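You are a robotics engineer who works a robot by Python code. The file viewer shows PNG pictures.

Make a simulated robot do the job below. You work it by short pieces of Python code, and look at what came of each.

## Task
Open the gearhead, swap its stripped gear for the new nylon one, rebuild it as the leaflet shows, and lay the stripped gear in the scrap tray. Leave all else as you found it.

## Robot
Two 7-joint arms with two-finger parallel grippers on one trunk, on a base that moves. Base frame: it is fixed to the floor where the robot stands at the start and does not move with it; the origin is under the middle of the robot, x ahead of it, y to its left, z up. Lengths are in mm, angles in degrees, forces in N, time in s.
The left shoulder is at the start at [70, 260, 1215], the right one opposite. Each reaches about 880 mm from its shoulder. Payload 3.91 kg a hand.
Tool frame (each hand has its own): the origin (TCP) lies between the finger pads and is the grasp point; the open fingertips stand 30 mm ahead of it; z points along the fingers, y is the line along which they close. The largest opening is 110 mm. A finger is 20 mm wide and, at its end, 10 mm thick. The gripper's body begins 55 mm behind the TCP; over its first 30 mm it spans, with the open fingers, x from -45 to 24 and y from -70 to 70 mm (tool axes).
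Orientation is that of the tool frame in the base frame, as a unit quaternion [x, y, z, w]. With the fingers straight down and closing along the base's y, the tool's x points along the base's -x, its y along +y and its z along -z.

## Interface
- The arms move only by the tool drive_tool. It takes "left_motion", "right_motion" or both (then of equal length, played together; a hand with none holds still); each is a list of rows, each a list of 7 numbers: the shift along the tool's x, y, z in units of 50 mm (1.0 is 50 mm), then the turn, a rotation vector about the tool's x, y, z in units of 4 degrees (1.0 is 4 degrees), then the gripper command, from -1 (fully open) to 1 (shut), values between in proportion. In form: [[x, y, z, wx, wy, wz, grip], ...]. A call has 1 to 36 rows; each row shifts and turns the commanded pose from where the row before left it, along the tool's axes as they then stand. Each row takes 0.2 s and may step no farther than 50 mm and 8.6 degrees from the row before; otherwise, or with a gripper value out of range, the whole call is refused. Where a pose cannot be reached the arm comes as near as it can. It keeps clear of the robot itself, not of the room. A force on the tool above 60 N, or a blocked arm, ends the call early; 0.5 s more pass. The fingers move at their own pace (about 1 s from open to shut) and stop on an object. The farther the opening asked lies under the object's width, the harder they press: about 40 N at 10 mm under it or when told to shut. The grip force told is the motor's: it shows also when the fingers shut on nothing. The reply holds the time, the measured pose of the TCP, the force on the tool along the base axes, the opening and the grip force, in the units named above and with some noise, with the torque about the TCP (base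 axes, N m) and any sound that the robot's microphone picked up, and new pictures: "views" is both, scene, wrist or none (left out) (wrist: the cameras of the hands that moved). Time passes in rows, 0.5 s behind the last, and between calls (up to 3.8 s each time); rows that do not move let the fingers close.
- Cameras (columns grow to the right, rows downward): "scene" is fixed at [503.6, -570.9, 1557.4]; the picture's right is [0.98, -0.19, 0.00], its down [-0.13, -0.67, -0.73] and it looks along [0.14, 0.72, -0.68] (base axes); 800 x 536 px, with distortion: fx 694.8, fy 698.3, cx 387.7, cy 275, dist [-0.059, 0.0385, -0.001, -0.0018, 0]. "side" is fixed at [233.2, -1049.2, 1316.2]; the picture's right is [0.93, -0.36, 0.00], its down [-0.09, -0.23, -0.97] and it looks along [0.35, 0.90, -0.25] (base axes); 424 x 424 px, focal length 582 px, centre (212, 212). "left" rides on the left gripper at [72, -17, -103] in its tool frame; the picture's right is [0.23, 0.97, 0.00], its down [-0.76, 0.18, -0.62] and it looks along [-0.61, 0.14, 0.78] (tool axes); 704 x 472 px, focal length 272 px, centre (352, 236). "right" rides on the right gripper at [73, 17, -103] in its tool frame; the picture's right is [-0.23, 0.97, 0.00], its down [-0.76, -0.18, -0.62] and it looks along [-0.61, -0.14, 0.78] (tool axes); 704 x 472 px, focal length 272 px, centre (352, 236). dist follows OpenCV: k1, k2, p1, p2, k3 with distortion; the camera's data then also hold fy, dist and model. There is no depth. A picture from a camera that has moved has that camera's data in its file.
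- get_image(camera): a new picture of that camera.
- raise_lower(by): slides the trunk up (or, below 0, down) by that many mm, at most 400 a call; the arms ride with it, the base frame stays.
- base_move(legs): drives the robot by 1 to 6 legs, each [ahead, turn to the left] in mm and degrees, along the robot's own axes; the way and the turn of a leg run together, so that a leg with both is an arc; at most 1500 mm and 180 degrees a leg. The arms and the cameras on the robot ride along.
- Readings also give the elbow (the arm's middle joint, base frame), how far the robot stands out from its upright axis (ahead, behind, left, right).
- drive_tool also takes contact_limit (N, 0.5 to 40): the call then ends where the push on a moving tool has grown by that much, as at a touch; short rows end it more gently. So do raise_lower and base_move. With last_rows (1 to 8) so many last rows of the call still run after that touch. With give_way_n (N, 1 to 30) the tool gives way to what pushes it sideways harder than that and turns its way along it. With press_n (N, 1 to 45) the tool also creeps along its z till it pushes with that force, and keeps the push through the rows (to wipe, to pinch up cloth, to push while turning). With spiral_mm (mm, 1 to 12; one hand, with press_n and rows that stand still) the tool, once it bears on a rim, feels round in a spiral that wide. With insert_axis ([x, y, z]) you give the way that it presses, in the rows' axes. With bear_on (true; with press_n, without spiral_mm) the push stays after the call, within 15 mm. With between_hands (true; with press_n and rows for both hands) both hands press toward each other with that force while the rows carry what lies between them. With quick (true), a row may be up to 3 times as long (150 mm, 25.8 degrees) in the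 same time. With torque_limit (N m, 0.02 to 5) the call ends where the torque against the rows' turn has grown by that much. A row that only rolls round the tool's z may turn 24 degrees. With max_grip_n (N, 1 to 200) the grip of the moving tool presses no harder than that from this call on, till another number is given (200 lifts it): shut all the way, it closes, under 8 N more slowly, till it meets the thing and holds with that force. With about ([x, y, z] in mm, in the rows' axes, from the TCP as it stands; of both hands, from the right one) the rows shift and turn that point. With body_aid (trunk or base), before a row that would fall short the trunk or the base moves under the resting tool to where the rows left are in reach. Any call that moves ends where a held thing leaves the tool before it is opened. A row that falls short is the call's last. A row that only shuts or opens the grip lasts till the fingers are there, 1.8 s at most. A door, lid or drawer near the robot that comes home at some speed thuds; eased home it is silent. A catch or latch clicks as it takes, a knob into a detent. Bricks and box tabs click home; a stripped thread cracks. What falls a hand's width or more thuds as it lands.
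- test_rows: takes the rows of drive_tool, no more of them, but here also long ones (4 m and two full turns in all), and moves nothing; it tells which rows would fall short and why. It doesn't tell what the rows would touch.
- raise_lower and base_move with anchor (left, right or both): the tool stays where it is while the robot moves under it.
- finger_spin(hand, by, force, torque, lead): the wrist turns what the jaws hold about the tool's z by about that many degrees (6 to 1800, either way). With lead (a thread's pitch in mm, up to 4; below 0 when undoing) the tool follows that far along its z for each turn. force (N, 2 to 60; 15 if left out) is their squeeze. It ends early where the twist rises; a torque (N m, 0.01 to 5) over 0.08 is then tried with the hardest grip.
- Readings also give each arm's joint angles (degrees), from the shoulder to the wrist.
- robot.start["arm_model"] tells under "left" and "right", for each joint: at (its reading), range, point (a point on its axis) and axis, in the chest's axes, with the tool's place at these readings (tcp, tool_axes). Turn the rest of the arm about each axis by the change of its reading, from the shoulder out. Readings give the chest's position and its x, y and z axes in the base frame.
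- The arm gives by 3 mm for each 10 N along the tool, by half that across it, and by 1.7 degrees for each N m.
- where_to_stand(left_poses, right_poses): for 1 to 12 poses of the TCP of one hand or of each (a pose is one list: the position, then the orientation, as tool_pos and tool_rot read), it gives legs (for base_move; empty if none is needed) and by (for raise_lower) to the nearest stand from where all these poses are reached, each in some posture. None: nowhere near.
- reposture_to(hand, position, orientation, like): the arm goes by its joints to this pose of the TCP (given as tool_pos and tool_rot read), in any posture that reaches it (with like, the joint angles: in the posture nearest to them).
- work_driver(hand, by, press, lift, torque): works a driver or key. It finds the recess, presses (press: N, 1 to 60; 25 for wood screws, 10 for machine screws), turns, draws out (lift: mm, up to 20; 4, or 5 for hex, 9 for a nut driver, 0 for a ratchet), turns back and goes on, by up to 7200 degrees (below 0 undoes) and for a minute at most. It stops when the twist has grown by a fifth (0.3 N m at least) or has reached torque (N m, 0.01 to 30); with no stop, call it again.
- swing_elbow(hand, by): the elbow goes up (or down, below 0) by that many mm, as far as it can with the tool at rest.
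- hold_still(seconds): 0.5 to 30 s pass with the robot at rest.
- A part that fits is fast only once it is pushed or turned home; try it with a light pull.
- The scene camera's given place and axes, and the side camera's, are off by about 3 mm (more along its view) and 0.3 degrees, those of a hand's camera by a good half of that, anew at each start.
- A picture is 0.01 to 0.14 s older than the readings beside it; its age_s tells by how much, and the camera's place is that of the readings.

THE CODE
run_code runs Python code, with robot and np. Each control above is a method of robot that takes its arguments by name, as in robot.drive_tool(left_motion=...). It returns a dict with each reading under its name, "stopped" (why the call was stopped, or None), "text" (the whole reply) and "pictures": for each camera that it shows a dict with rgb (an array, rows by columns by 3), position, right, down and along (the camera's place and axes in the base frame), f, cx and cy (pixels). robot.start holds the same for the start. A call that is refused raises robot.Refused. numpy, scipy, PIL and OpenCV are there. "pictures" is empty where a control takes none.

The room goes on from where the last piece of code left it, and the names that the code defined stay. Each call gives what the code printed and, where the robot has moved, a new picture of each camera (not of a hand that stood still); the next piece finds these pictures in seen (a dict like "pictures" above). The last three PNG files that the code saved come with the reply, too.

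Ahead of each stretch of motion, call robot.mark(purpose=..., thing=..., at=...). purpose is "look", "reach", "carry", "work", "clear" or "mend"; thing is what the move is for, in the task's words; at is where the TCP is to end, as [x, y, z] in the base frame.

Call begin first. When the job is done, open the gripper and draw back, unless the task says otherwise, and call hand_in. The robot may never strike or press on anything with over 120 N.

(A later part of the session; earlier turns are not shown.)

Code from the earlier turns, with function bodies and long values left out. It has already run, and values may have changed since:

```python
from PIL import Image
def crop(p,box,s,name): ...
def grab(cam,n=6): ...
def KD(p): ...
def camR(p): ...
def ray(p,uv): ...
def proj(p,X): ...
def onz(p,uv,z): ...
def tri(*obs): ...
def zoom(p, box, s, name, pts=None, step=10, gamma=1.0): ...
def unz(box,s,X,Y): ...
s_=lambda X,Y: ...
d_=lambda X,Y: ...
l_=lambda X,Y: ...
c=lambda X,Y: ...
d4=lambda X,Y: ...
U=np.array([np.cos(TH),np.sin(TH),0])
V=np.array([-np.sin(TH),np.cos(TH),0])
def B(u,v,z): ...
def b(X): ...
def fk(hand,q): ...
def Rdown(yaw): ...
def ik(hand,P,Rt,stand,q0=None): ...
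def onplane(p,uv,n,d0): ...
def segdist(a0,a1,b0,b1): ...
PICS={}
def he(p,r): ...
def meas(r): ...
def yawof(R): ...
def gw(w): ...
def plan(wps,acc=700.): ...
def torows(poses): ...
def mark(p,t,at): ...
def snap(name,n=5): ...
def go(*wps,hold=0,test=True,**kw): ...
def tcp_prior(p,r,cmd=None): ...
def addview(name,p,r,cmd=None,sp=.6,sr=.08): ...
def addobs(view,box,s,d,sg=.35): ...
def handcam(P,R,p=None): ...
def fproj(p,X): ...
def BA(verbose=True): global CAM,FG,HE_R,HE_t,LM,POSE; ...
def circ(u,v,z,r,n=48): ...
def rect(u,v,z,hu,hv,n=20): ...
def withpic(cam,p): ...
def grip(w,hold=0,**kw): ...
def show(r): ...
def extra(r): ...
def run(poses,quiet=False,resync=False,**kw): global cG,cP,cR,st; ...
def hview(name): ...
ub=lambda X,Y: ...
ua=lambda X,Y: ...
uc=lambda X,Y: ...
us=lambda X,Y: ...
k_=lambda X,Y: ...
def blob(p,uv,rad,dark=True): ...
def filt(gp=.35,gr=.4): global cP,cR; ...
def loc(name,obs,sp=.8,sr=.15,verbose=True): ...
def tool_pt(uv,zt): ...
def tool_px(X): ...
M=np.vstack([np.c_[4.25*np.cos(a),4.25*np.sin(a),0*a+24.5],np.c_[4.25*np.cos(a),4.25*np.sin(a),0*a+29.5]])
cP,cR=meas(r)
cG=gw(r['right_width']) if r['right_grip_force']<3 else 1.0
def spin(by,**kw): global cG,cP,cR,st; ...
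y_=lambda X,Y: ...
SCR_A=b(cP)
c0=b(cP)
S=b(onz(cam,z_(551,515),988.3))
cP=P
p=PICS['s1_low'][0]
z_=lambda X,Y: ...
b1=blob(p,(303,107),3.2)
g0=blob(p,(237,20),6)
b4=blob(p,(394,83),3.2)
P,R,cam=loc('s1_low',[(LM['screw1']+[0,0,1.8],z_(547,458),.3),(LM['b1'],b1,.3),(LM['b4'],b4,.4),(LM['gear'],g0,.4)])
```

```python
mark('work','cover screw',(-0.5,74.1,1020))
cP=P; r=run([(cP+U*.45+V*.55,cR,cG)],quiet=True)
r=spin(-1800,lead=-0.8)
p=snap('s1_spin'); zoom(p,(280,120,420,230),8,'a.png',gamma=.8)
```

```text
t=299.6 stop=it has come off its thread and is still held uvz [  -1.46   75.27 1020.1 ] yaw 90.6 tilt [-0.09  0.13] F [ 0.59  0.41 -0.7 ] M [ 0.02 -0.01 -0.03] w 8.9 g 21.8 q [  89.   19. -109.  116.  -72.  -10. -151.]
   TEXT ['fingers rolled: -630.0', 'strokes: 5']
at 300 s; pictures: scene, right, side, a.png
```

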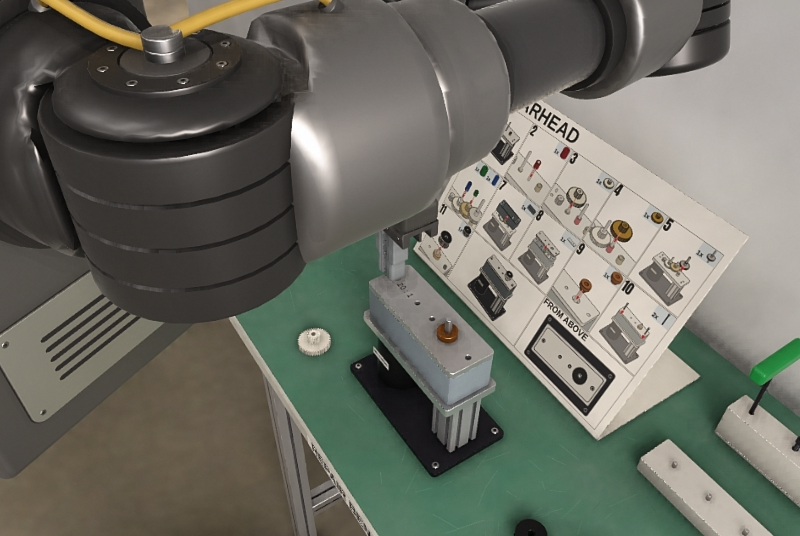

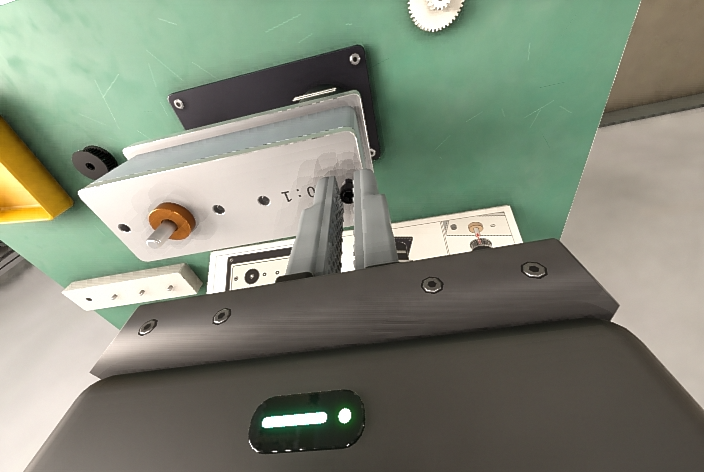

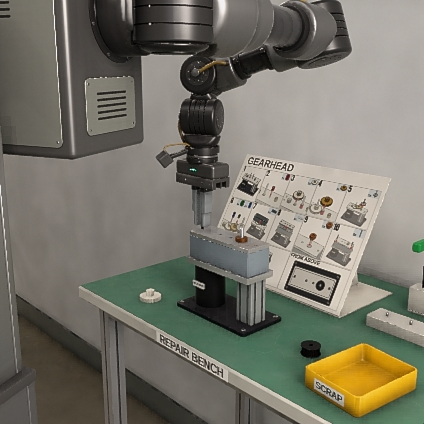

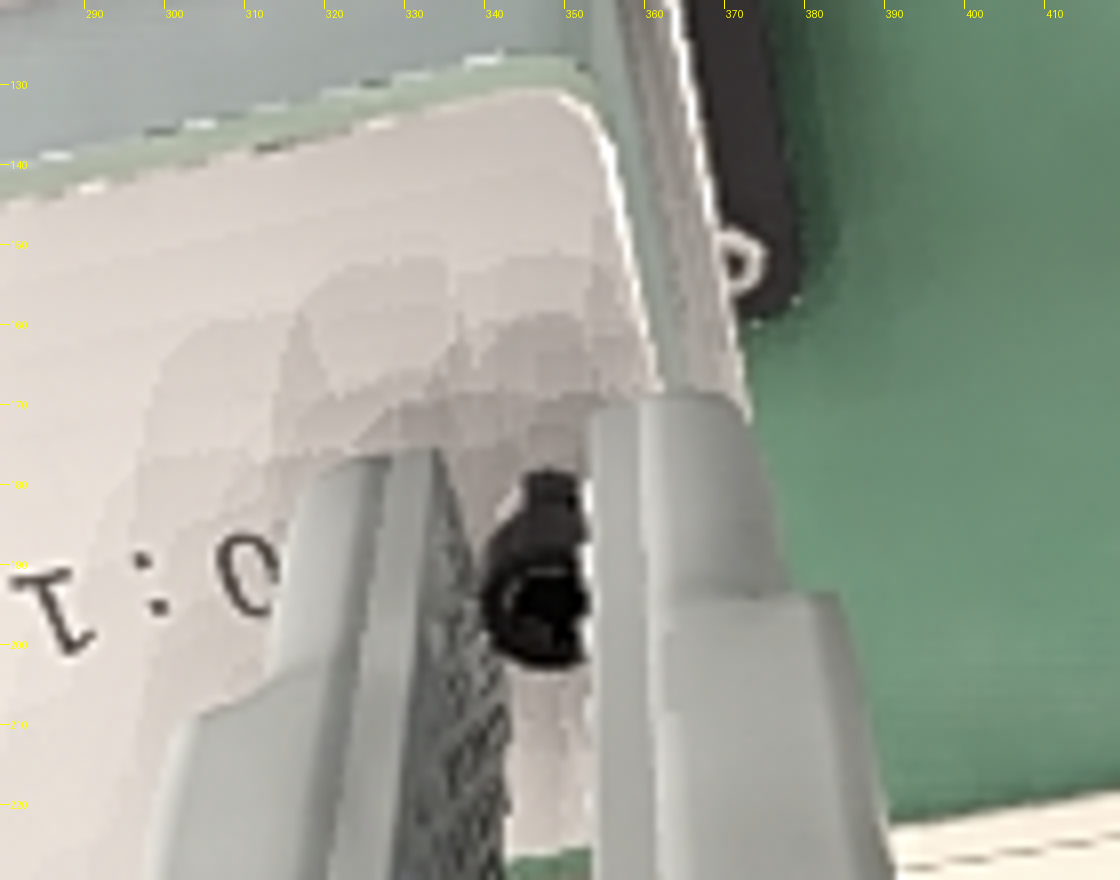

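```python
mark('carry','cover screw',(298.1,-366,914))
c0=b(cP)
wps=[dict(p=(c0[0],c0[1],1073),v=70,keep=True,w=0),dict(p=(c0[0],c0[1],1105),keep=True,r=25),dict(p=(298.1,-365.5,1075),yaw=0,r=60),dict(p=(298.1,-365.5,966),v=140)]
print(robot.test_rows(right_motion=torows(plan(wps+[dict(p=(298.1,-365.5,910))])))['text'])
r=go(*wps)
p=snap('s1_hole'); zoom(p,(290,110,410,220),10,'a.png',gamma=.8)
```

```text
every row is in reach
t=304.4 stop=None uvz [ 296.99 -365.02  967.1 ] yaw 0.0 tilt [ 0.13 -0.19] F [ 0.67 -0.48  0.3 ] M [0.02 0.05 0.01] w 8.9 g 22.6 q [  82.   51. -125.   40.  -57.   26. -158.]
   rows 22 meas-cmd [-1.11  0.48  1.1 ] rot [-0.19 -0.13  0.05] cmd [ 298.1 -365.5  966. ]
at 304 s; pictures: scene, right, side, a.png
```

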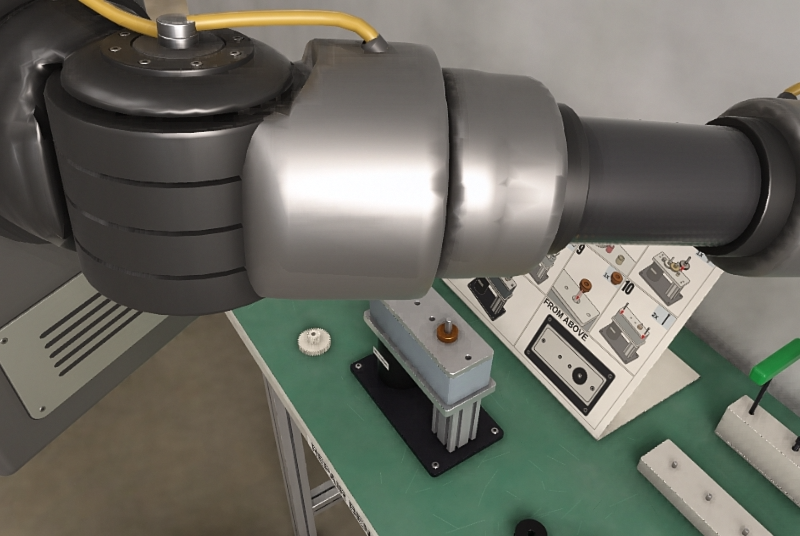

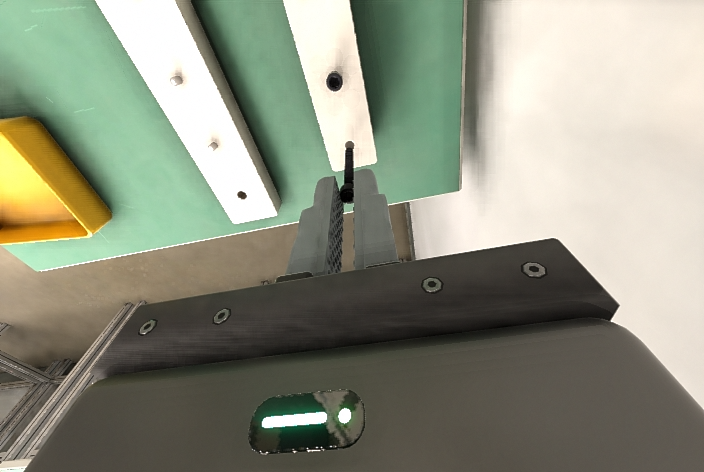

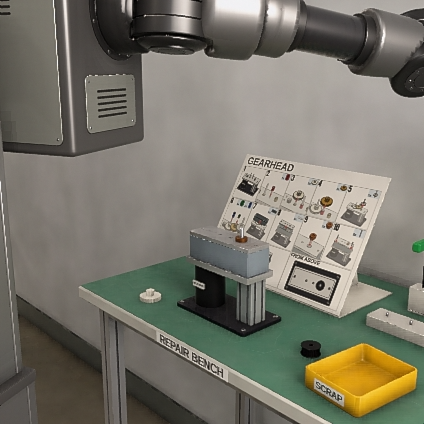

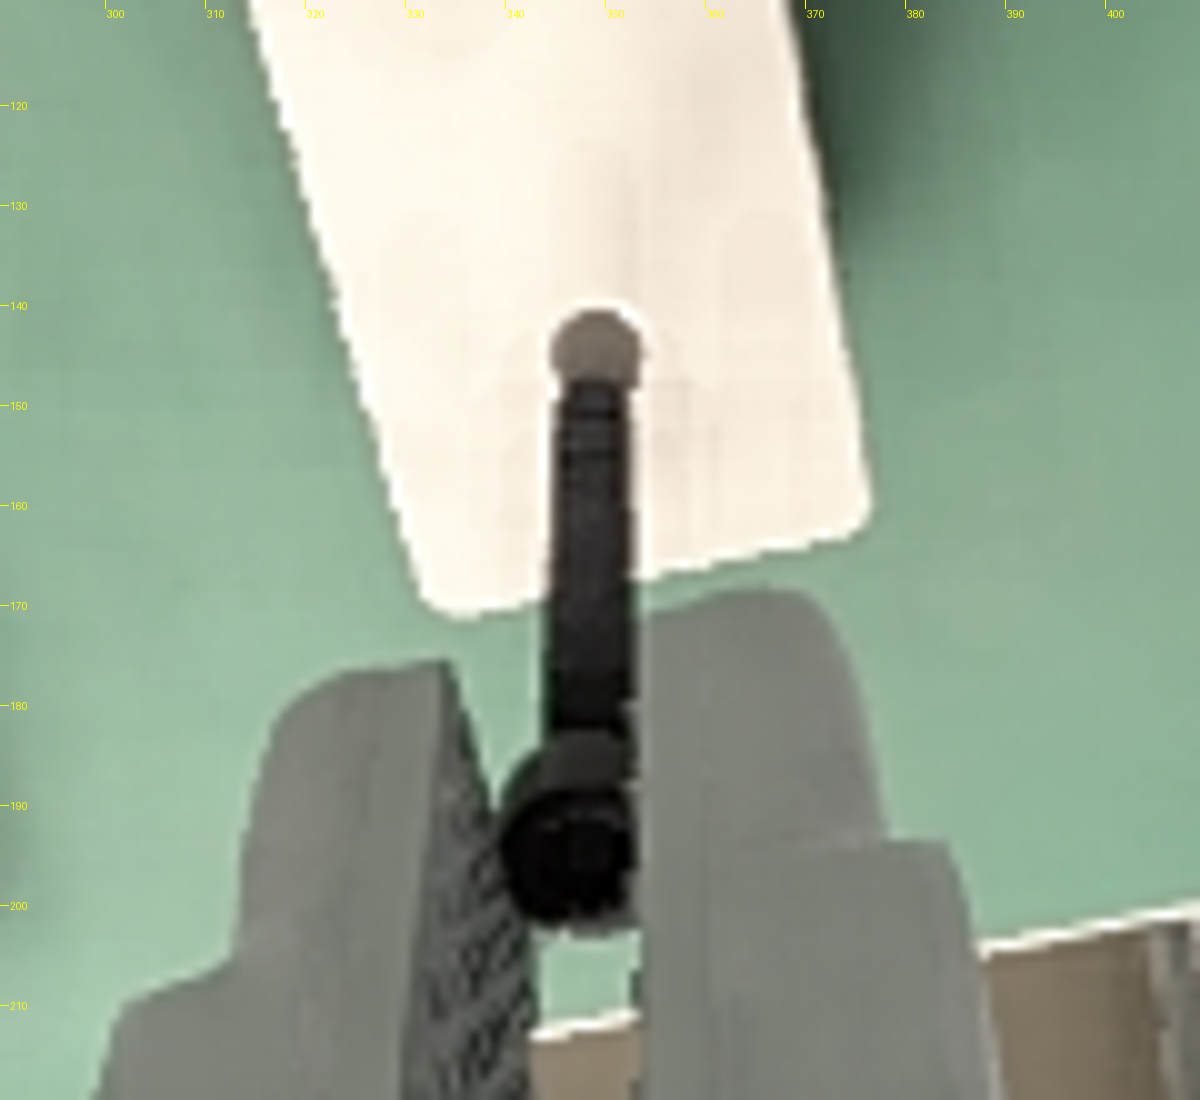

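```python
z_=lambda X,Y:unz((290,110),10,X,Y)
p=PICS['s1_hole'][0]; rh=blob(p,(241.5,195),8)
P,R,cam=loc('s1_hole',[(LM['sh2'],z_(597,353),.25),(LM['rhole'],rh,.6)])
X=P+R@tool_pt(z_(593,406),87.5); print('tip',b(X),'hole',b(LM['sh2']))
cP=P; filt(0,.4); c0=b(cP); d=b(LM['sh2'])-b(X); print(d)
r=go(dict(p=(c0[0]+d[0],c0[1]+d[1],c0[2]-4),v=20),dict(p=(c0[0]+d[0],c0[1]+d[1],906),v=25),contact_limit=2.5)
p=snap('s1_in'); zoom(p,(290,110,410,220),8,'a.png',gamma=.8)
```

```text
loc [ 297.53 -366.1   967.13] yaw 0.03 tilt [ 0.14 -0.17] prior [ 297.07 -365.34  966.93] res [ 0.2  0.2  0.  -0.1]
tip [ 297.59 -366.72  879.63] hole [ 298.04 -366.04  871.38]
[ 0.45  0.68 -8.25]
t=307.6 stop=stopped in row 13 (right hand): the force on the tool changed by as much as was asked; the commanded pose now lies on the row's line, as far along as the tool got uvz [ 298.7  -365.04  913.9 ] yaw 0.0 tilt [ 0.13 -0.19] F [0.18 0.47 1.9 ] M [ 0.03 -0.04 -0.02] w 8.9 g 22.6 q [  72.   44. -129.   26.  -48.   36. -155.]
   rows 13 meas-cmd [0.72 0.38 7.9 ] rot [-0.19 -0.13  0.03] cmd [ 297.99 -365.42  913.9 ]
   TEXT ["stopped in row 13 (right hand): the force on the tool changed by as much as was asked; the commanded pose now lies on the row's line, as far along as the tool got"]
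at 308 s; pictures: scene, right, side, a.png
```

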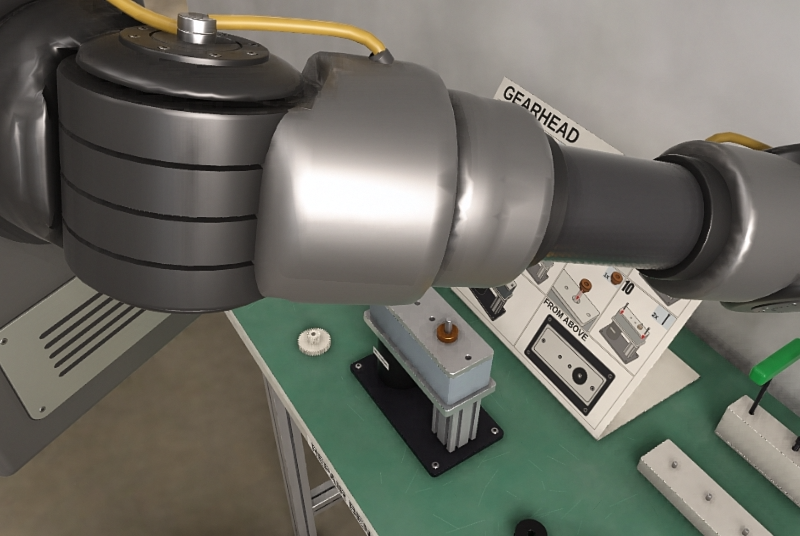

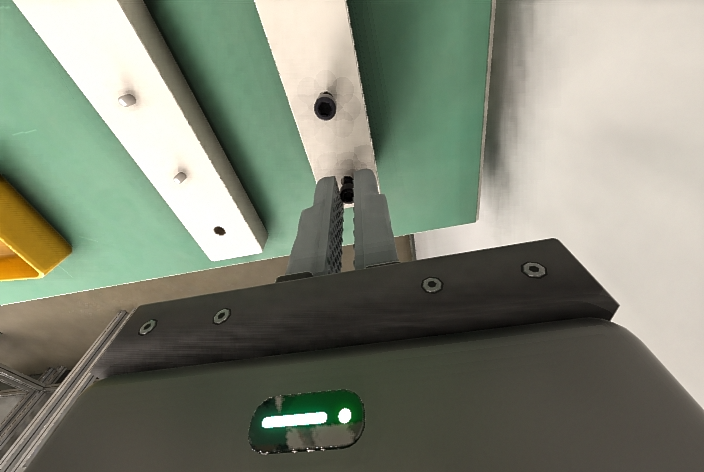

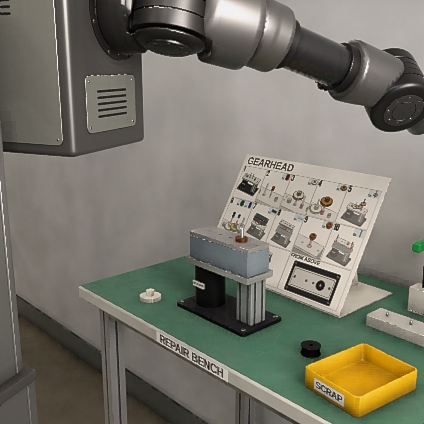

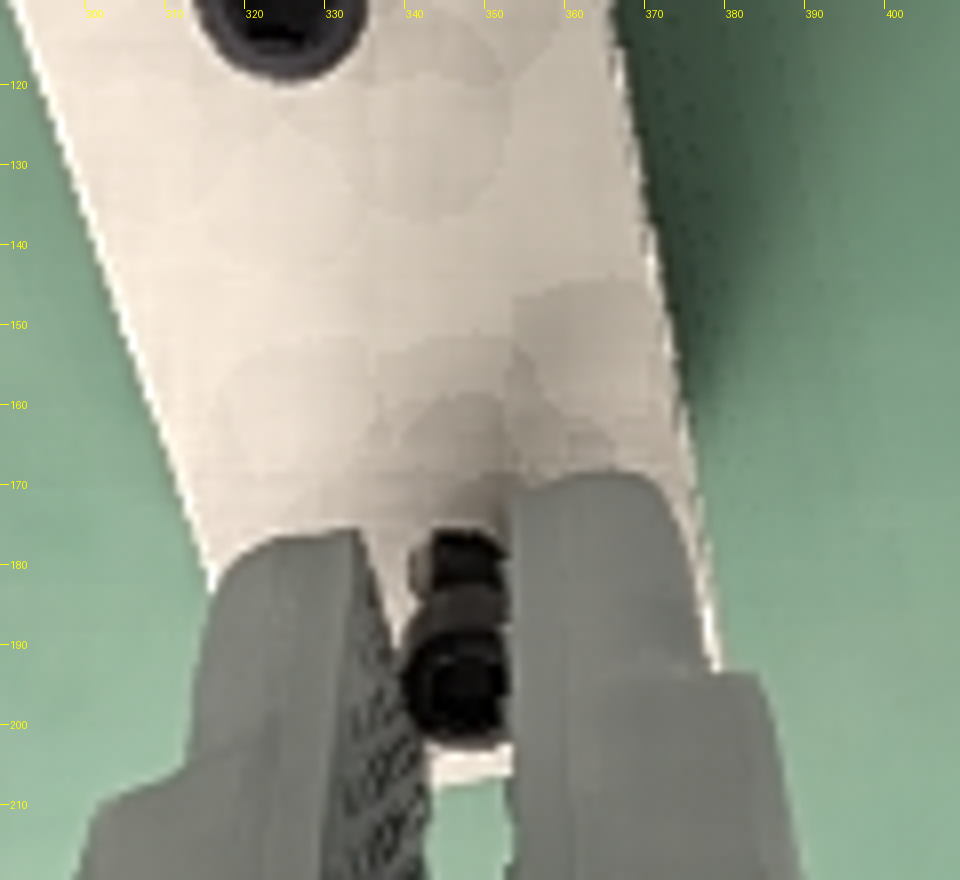

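```python
filt(.4,.4); SCR_B=b(cP); print(SCR_B)
mark('clear','cover screw',(298,-366,1000))
r=grip(18,quiet=True); p=snap('s1_rel')
mark('reach','bush',(-0.6,-38.1,1013))
c0=b(cP)
r=go(dict(p=(c0[0],c0[1],960),v=200),dict(p=(c0[0]-15,c0[1]+5,1055),r=50,w=36),dict(p=(-0.6,-38.1,1065),r=22),dict(p=(-0.6,-38.1,1026),v=100))
p=snap('bush_pre'); zoom(p,(270,40,430,250),6,'a.png',gamma=.8)
zoom(PICS['s1_in'][0],(100,70,280,270),6,'b.png',gamma=1)
```

```text
[ 298.27 -365.27  913.9 ]
t=311.9 stop=None uvz [  -1.08  -38.   1025.8 ] yaw 0.0 tilt [-0.29  0.22] F [ 0.28 -0.11 -0.1 ] M [ 0.01 -0.    0.01] w 35.6 g 0.0 q [  91.   36. -116.  130.  -70.  -15.  -65.]
   rows 16 meas-cmd [-0.48  0.1  -0.2 ] rot [0.22 0.29 0.02] cmd [  -0.6  -38.1 1026. ]
at 312 s; pictures: scene, right, side, a.png, b.png
```

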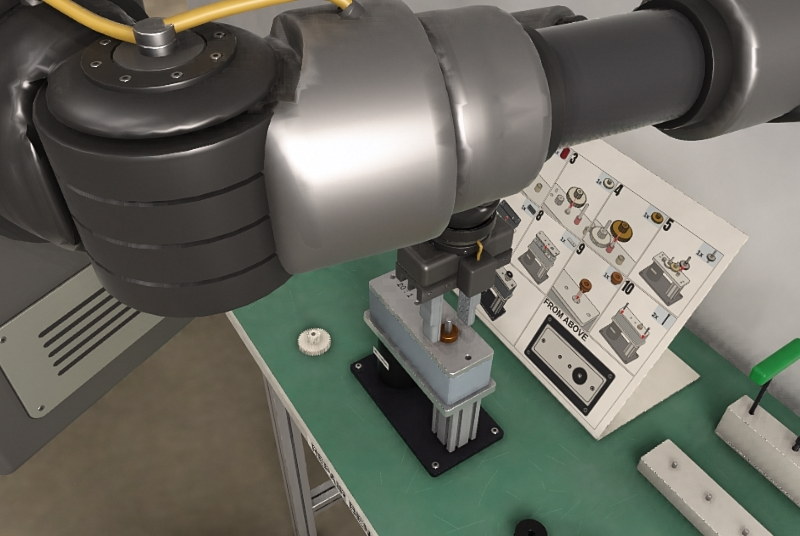

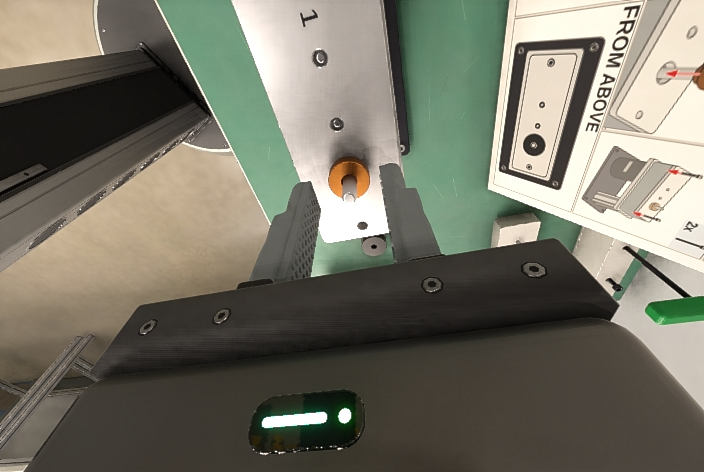

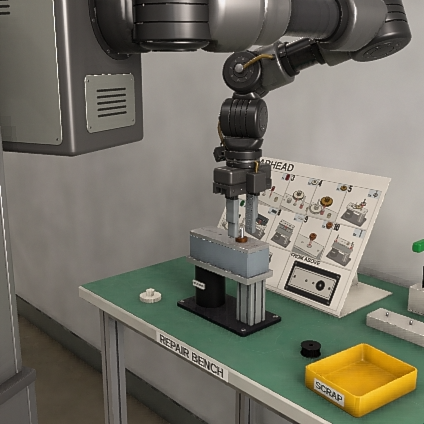

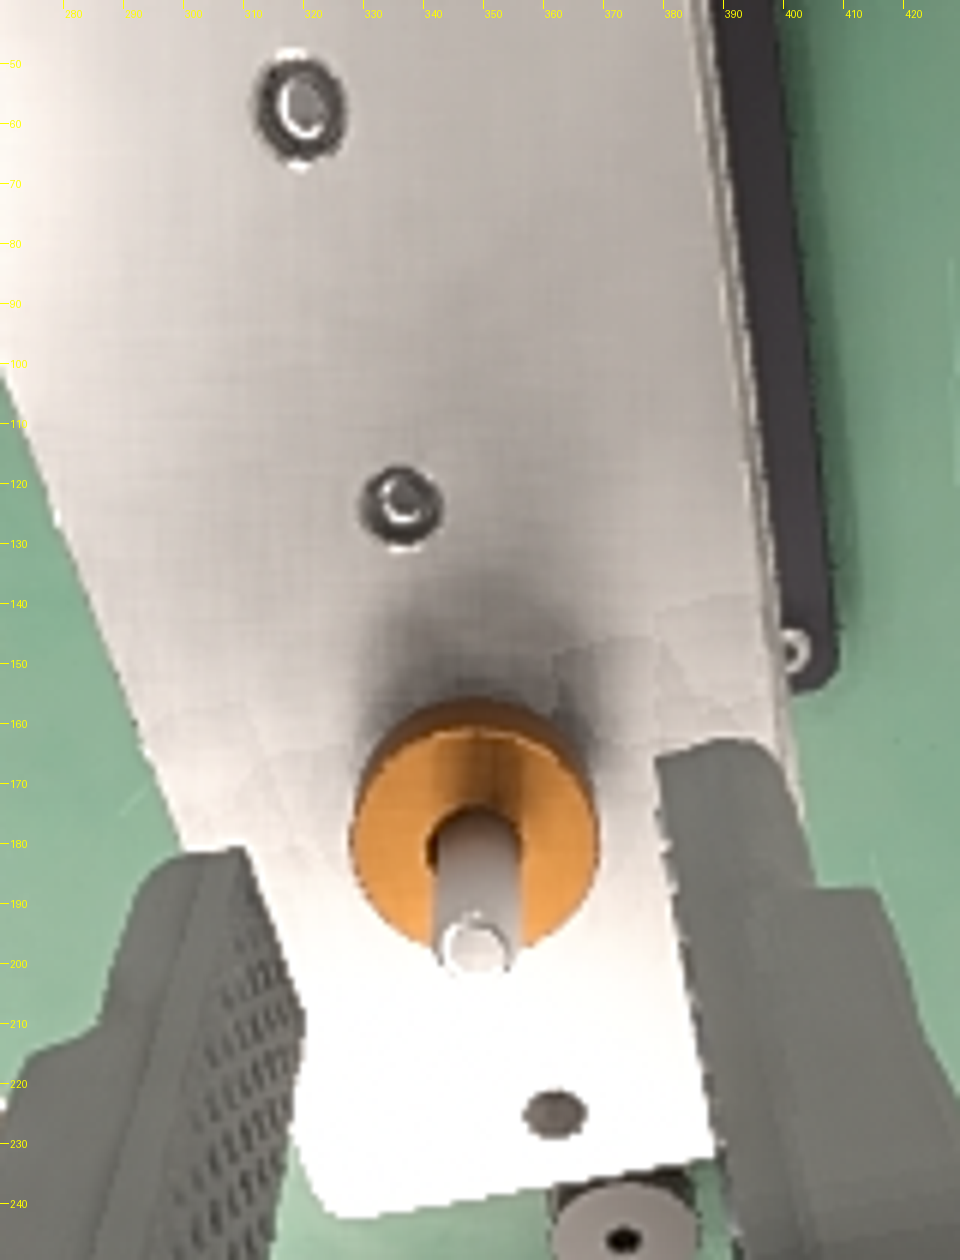

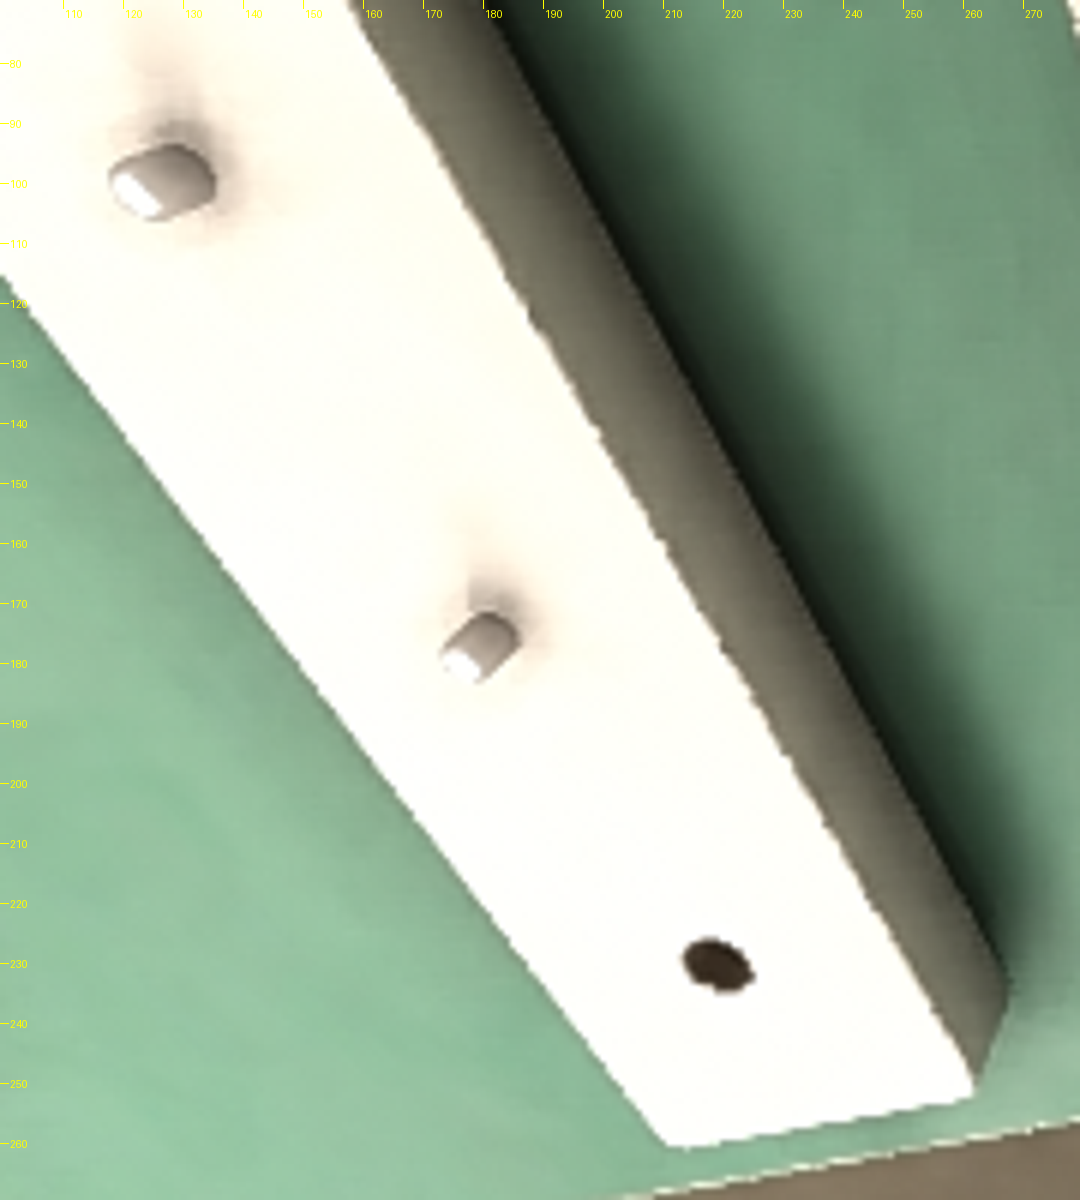

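```python
p=PICS['bush_pre'][0]; z_=lambda X,Y:unz((270,40),6,X,Y)
LM['hole2']=B(-0.75,-75.55,981.3)
P,R,cam=loc('bush_pre',[(LM['holeA'],z_(300,109),.3),(LM['holeB'],z_(401,507),.3),(LM['shaft'],z_(476,947),.4),(LM['b3'],z_(789,652),.4),(LM['hole2'],z_(554,1114),.3)])
print('bush top',[b(onz(cam,z_(474,852),z)) for z in (987,988,989)])
cP=P; filt(0,.4)
mark('reach','bush',(-0.6,-38.1,1013))
r=go(dict(p=(-0.6,-38.1,1012.8),v=50))
p=snap('bush_low')
r=grip(0,max_grip_n=200)
p=snap('bush_grip'); zoom(p,(290,140,410,250),9,'a.png',gamma=.8)
```

```text
loc [  -1.06  -38.81 1026.1 ] yaw -0.08 tilt [-0.3  0.2] prior [  -1.08  -38.08 1026.07] res [ 0.4  0.7  0.1 -1.4 -0.6  0.7 -0.4 -0.4  0.   0.4]
bush top [array([ -1.17, -38.95, 987.  ]), array([ -1.04, -38.45, 988.  ]), array([ -0.9 , -37.95, 989.  ])]
t=312.7 stop=None uvz [  -0.04  -37.55 1013.6 ] yaw 0.0 tilt [-0.29  0.22] F [-0.01 -0.85 -0.6 ] M [-0.03 -0.03  0.02] w 35.6 g 0.0 q [  89.   36. -116.  129.  -69.  -16.  -66.]
   rows 2 meas-cmd [0.56 0.55 0.8 ] rot [0.22 0.29 0.01] cmd [  -0.6  -38.1 1012.8]
t=313.4 stop=None uvz [  -0.12  -37.74 1013.3 ] yaw -0.1 tilt [ 0.03 -0.25] F [0.17 0.03 0.11] M [0.01 0.02 0.03] w 22.9 g 39.8 q [  89.   35. -116.  129.  -69.  -17.  -65.]
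   rows 1 meas-cmd [0.48 0.36 0.5 ] rot [-0.25 -0.03 -0.15] cmd [  -0.6  -38.1 1012.8]
at 313 s; pictures: scene, right, side, a.png
```

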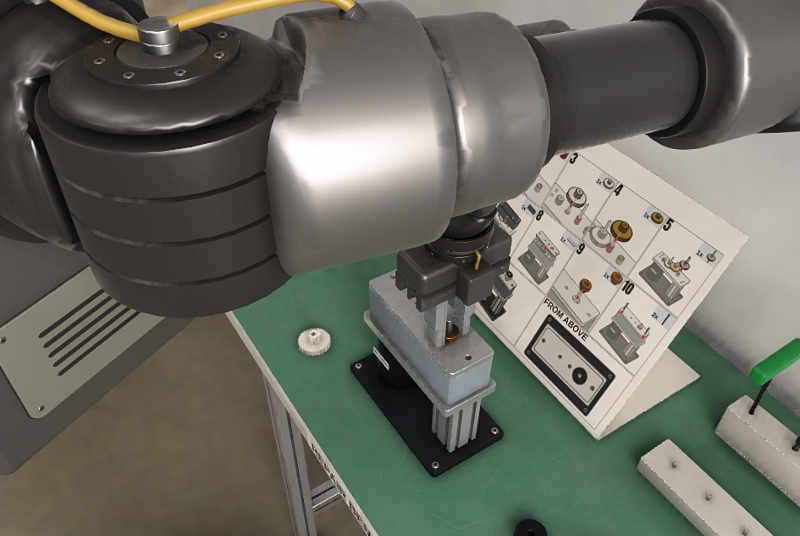

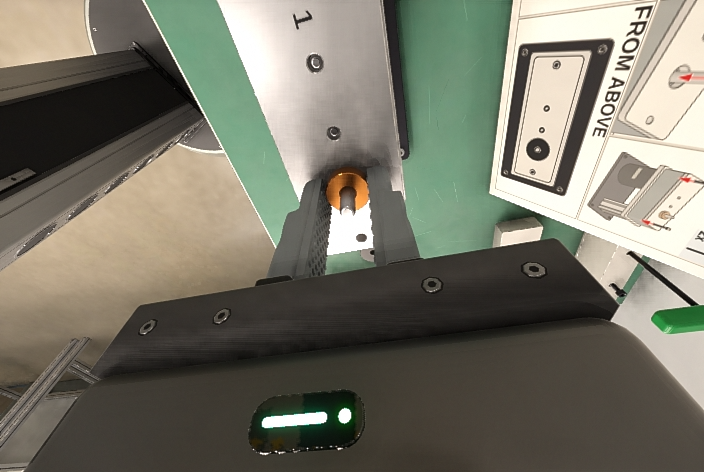

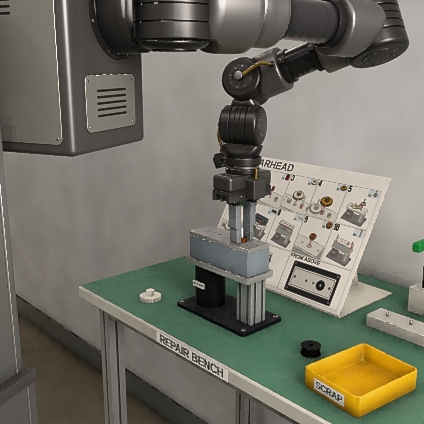

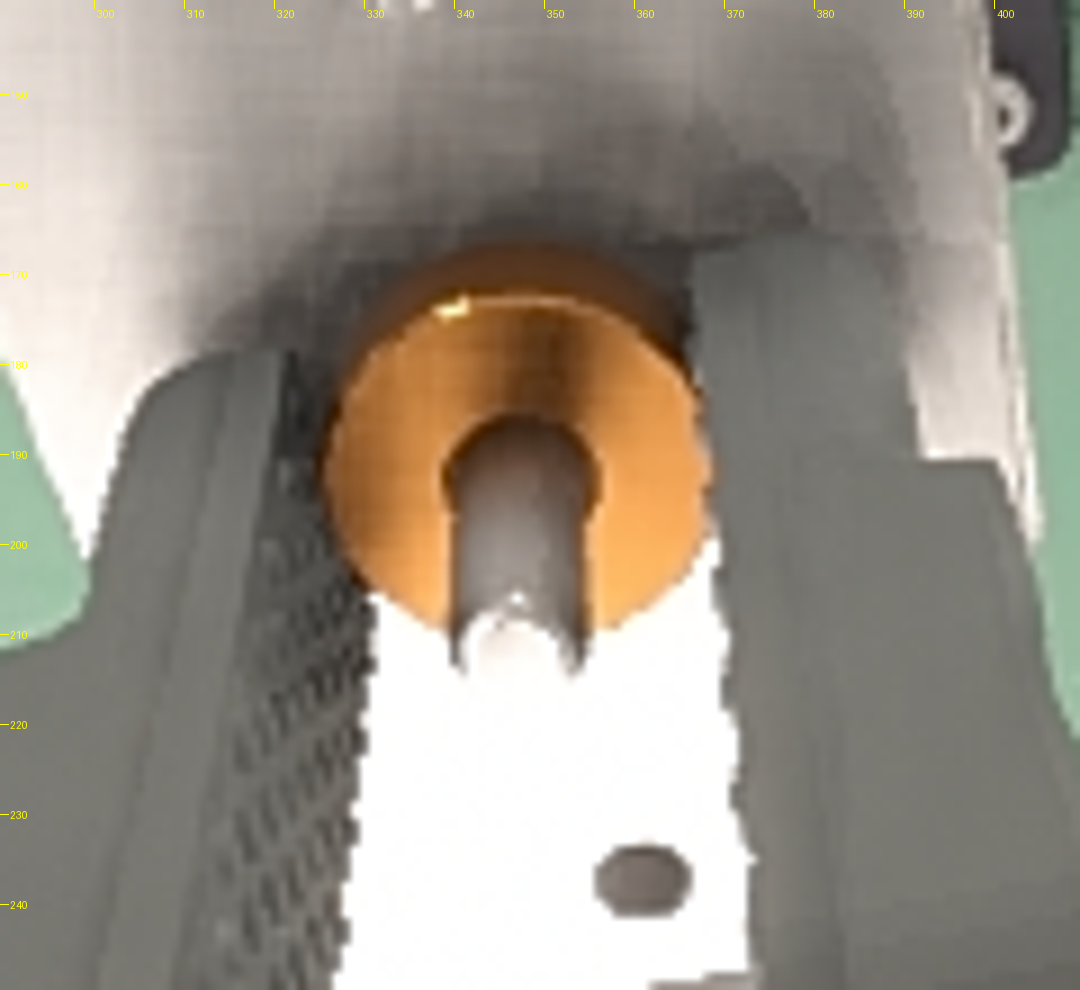

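```python
mark('work','bush',(-0.6,-38.1,1052))
r=go(dict(p=(-0.6,-38.1,1023),v=20),contact_limit=25)
p=snap('bush_up1'); zoom(p,(290,110,410,250),8,'a.png',gamma=.8)
zoom(grab('side',4),(180,205,285,290),11,'b.png',gamma=.8)
```

```text
t=314.4 stop=None uvz [   0.93  -37.82 1022.7 ] yaw -0.1 tilt [ 0.03 -0.25] F [-0.88  0.77 -0.1 ] M [ 0.01  0.01 -0.06] w 22.9 g 40.4 q [  91.   36. -116.  130.  -70.  -16.  -64.]
   rows 3 meas-cmd [ 1.53  0.28 -0.3 ] rot [-0.25 -0.03 -0.15] cmd [  -0.6  -38.1 1023. ]
at 314 s; pictures: scene, right, side, a.png, b.png
```

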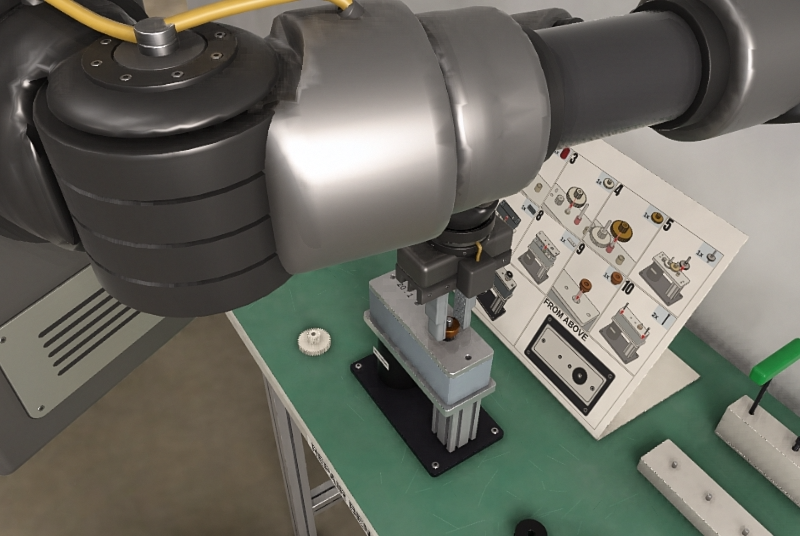

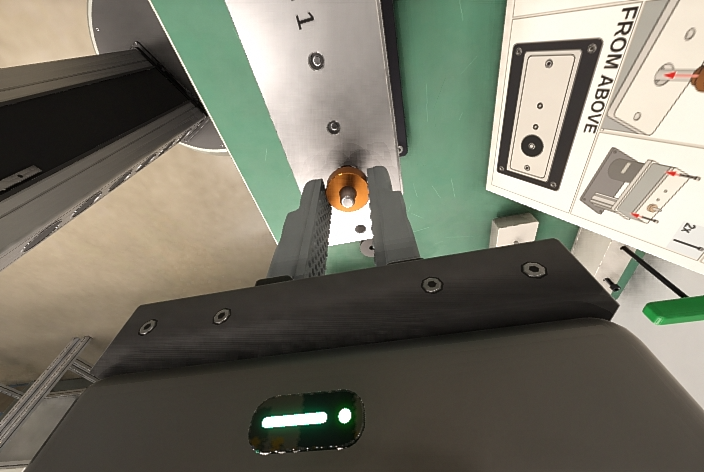

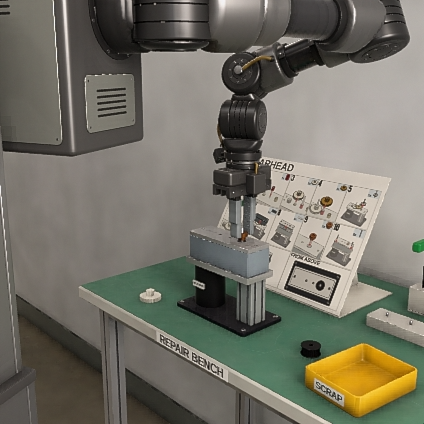

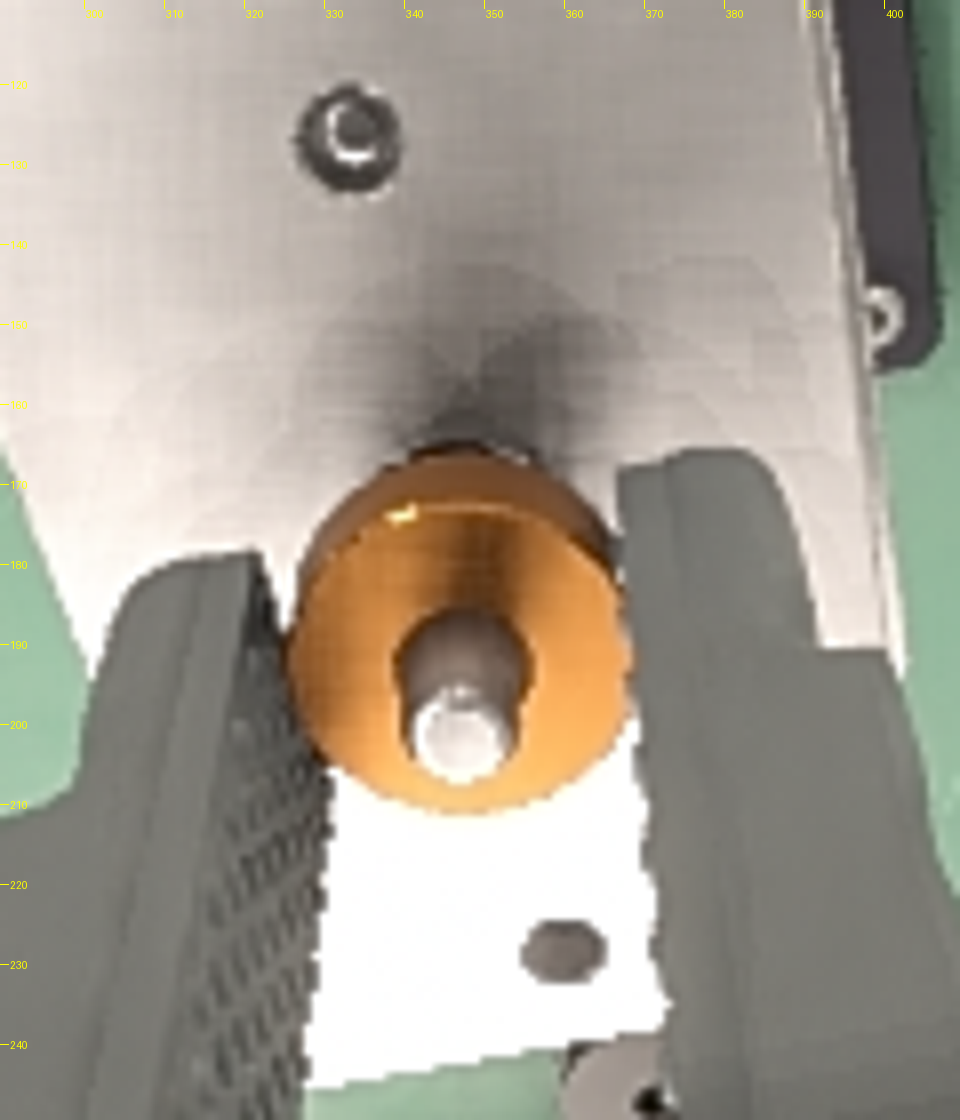

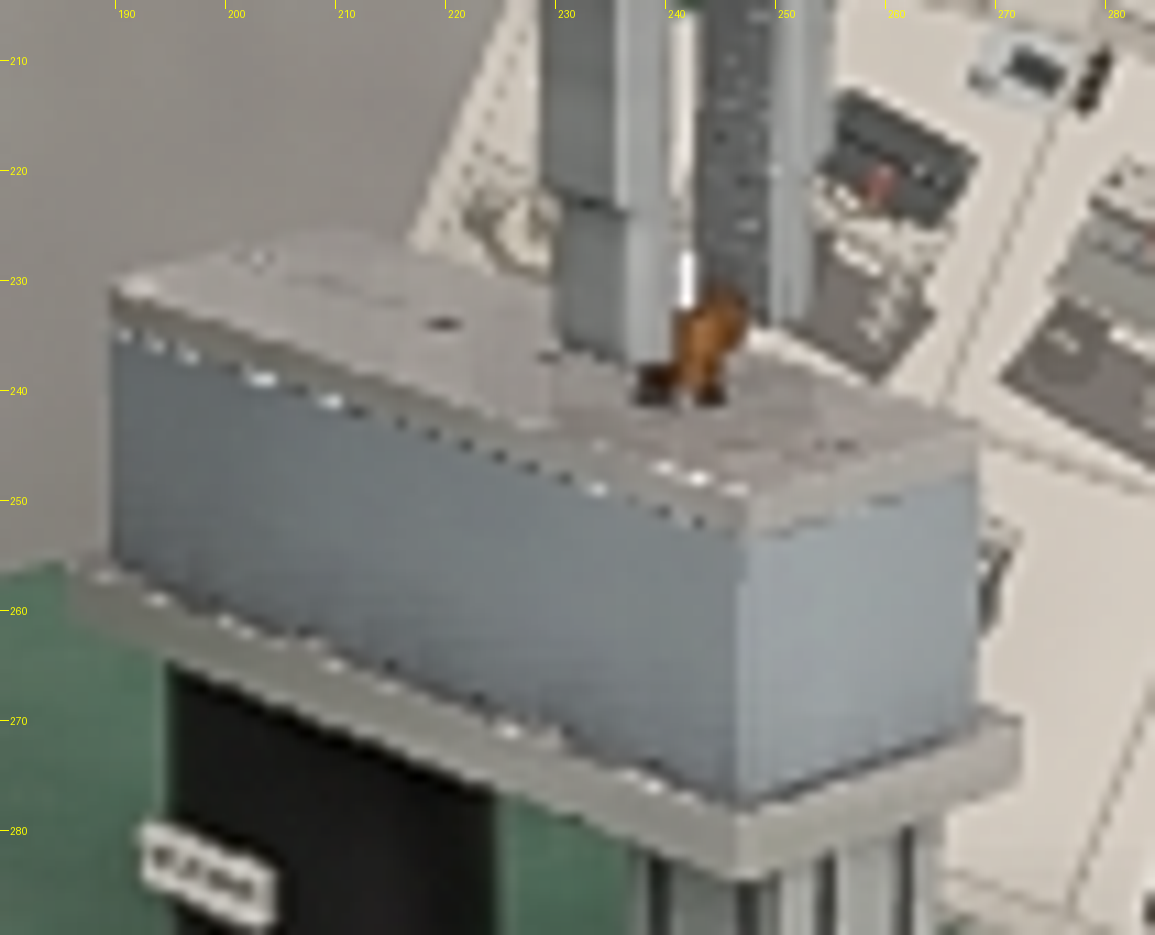

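```python
def peg(u,v,z0,z1,r,n=16): return np.vstack([circ(u,v,z0,r,n),circ(u,v,z1,r,n)])
def montage(items,name,s=12,h=16):
    ims=[]
    for p,cam,X,M in items:
        c=fproj(cam,X)[0]; box=(int(c[0])-h,int(c[1])-h,int(c[0])+h,int(c[1])+h)
        zoom(p,box,s,'/tmp/_t.png',fproj(cam,M) if M is not None else None,step=10); ims.append(Image.open('/tmp/_t.png').copy())
    n=len(ims); nc=min(n,4); W=ims[0].width; im=Image.new('RGB',(W*nc,W*((n+nc-1)//nc)))
    for i,x in enumerate(ims): im.paste(x,(W*(i%nc),W*(i//nc)))
    im.save(name)
pv={1:-250.3,2:-300.5,3:-350.6}
it=[]
for nme,ks in [('s1_in',(2,3)),('s1_hole',(2,3)),('s2_pre',(1,2)),('s2_touch',(1,)),('key_grip',(3,))]:
    for k in ks: it.append((PICS[nme][0],hview(nme),B(183.3,pv[k],844),peg(183.3,pv[k],841,849,2.5)))
montage(it,'a.png')
```

```text
at 314 s; pictures: _t.png, a.png
```

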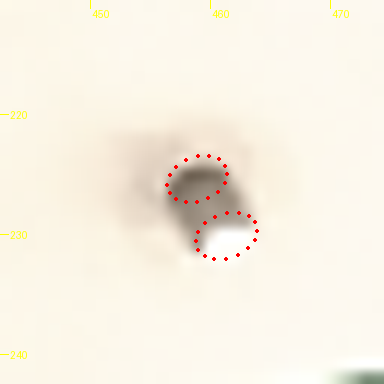

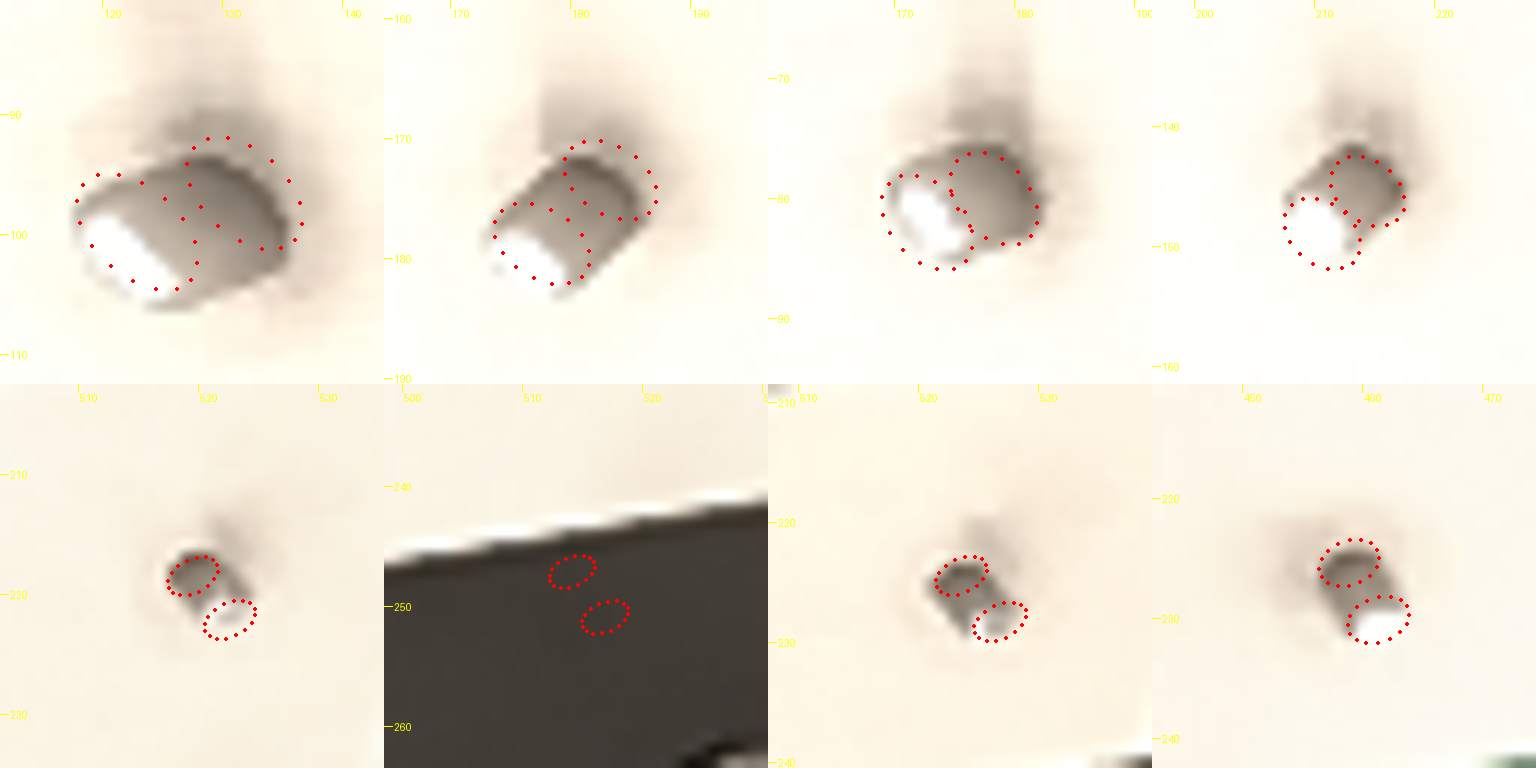

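```python
filt(.15,.3)
mark('carry','bush',(183.3,-250.3,881))
c0=b(cP)
r=go(dict(p=(c0[0],c0[1],1050),v=60,keep=True),dict(p=(c0[0],c0[1],1068),r=14,keep=True),dict(p=(150,-250,1040),yaw=15,r=70),dict(p=(183.3,-250.3,940),r=20),dict(p=(183.3,-250.3,909),v=100))
p=snap('bush_peg'); zoom(p,(270,110,430,280),7,'a.png',gamma=.9)
zoom(grab('side',4),(350,270,424,340),12,'b.png',gamma=.8)
zoom(grab('scene',4),(630,390,760,520),8,'c.png',gamma=.8)
```

```text
t=317.9 stop=None uvz [ 184.09 -249.09  909.  ] yaw 15.0 tilt [ 0.08 -0.09] F [-0.62  0.89 -0.4 ] M [ 0.01 -0.01  0.01] w 22.9 g 40.5 q [  80.   58. -121.   83.  -50.   -1. -144.]
   rows 15 meas-cmd [0.79 1.21 0.  ] rot [-0.09 -0.08 -0.05] cmd [ 183.3 -250.3  909. ]
at 318 s; pictures: scene, right, side, a.png, b.png, c.png
```

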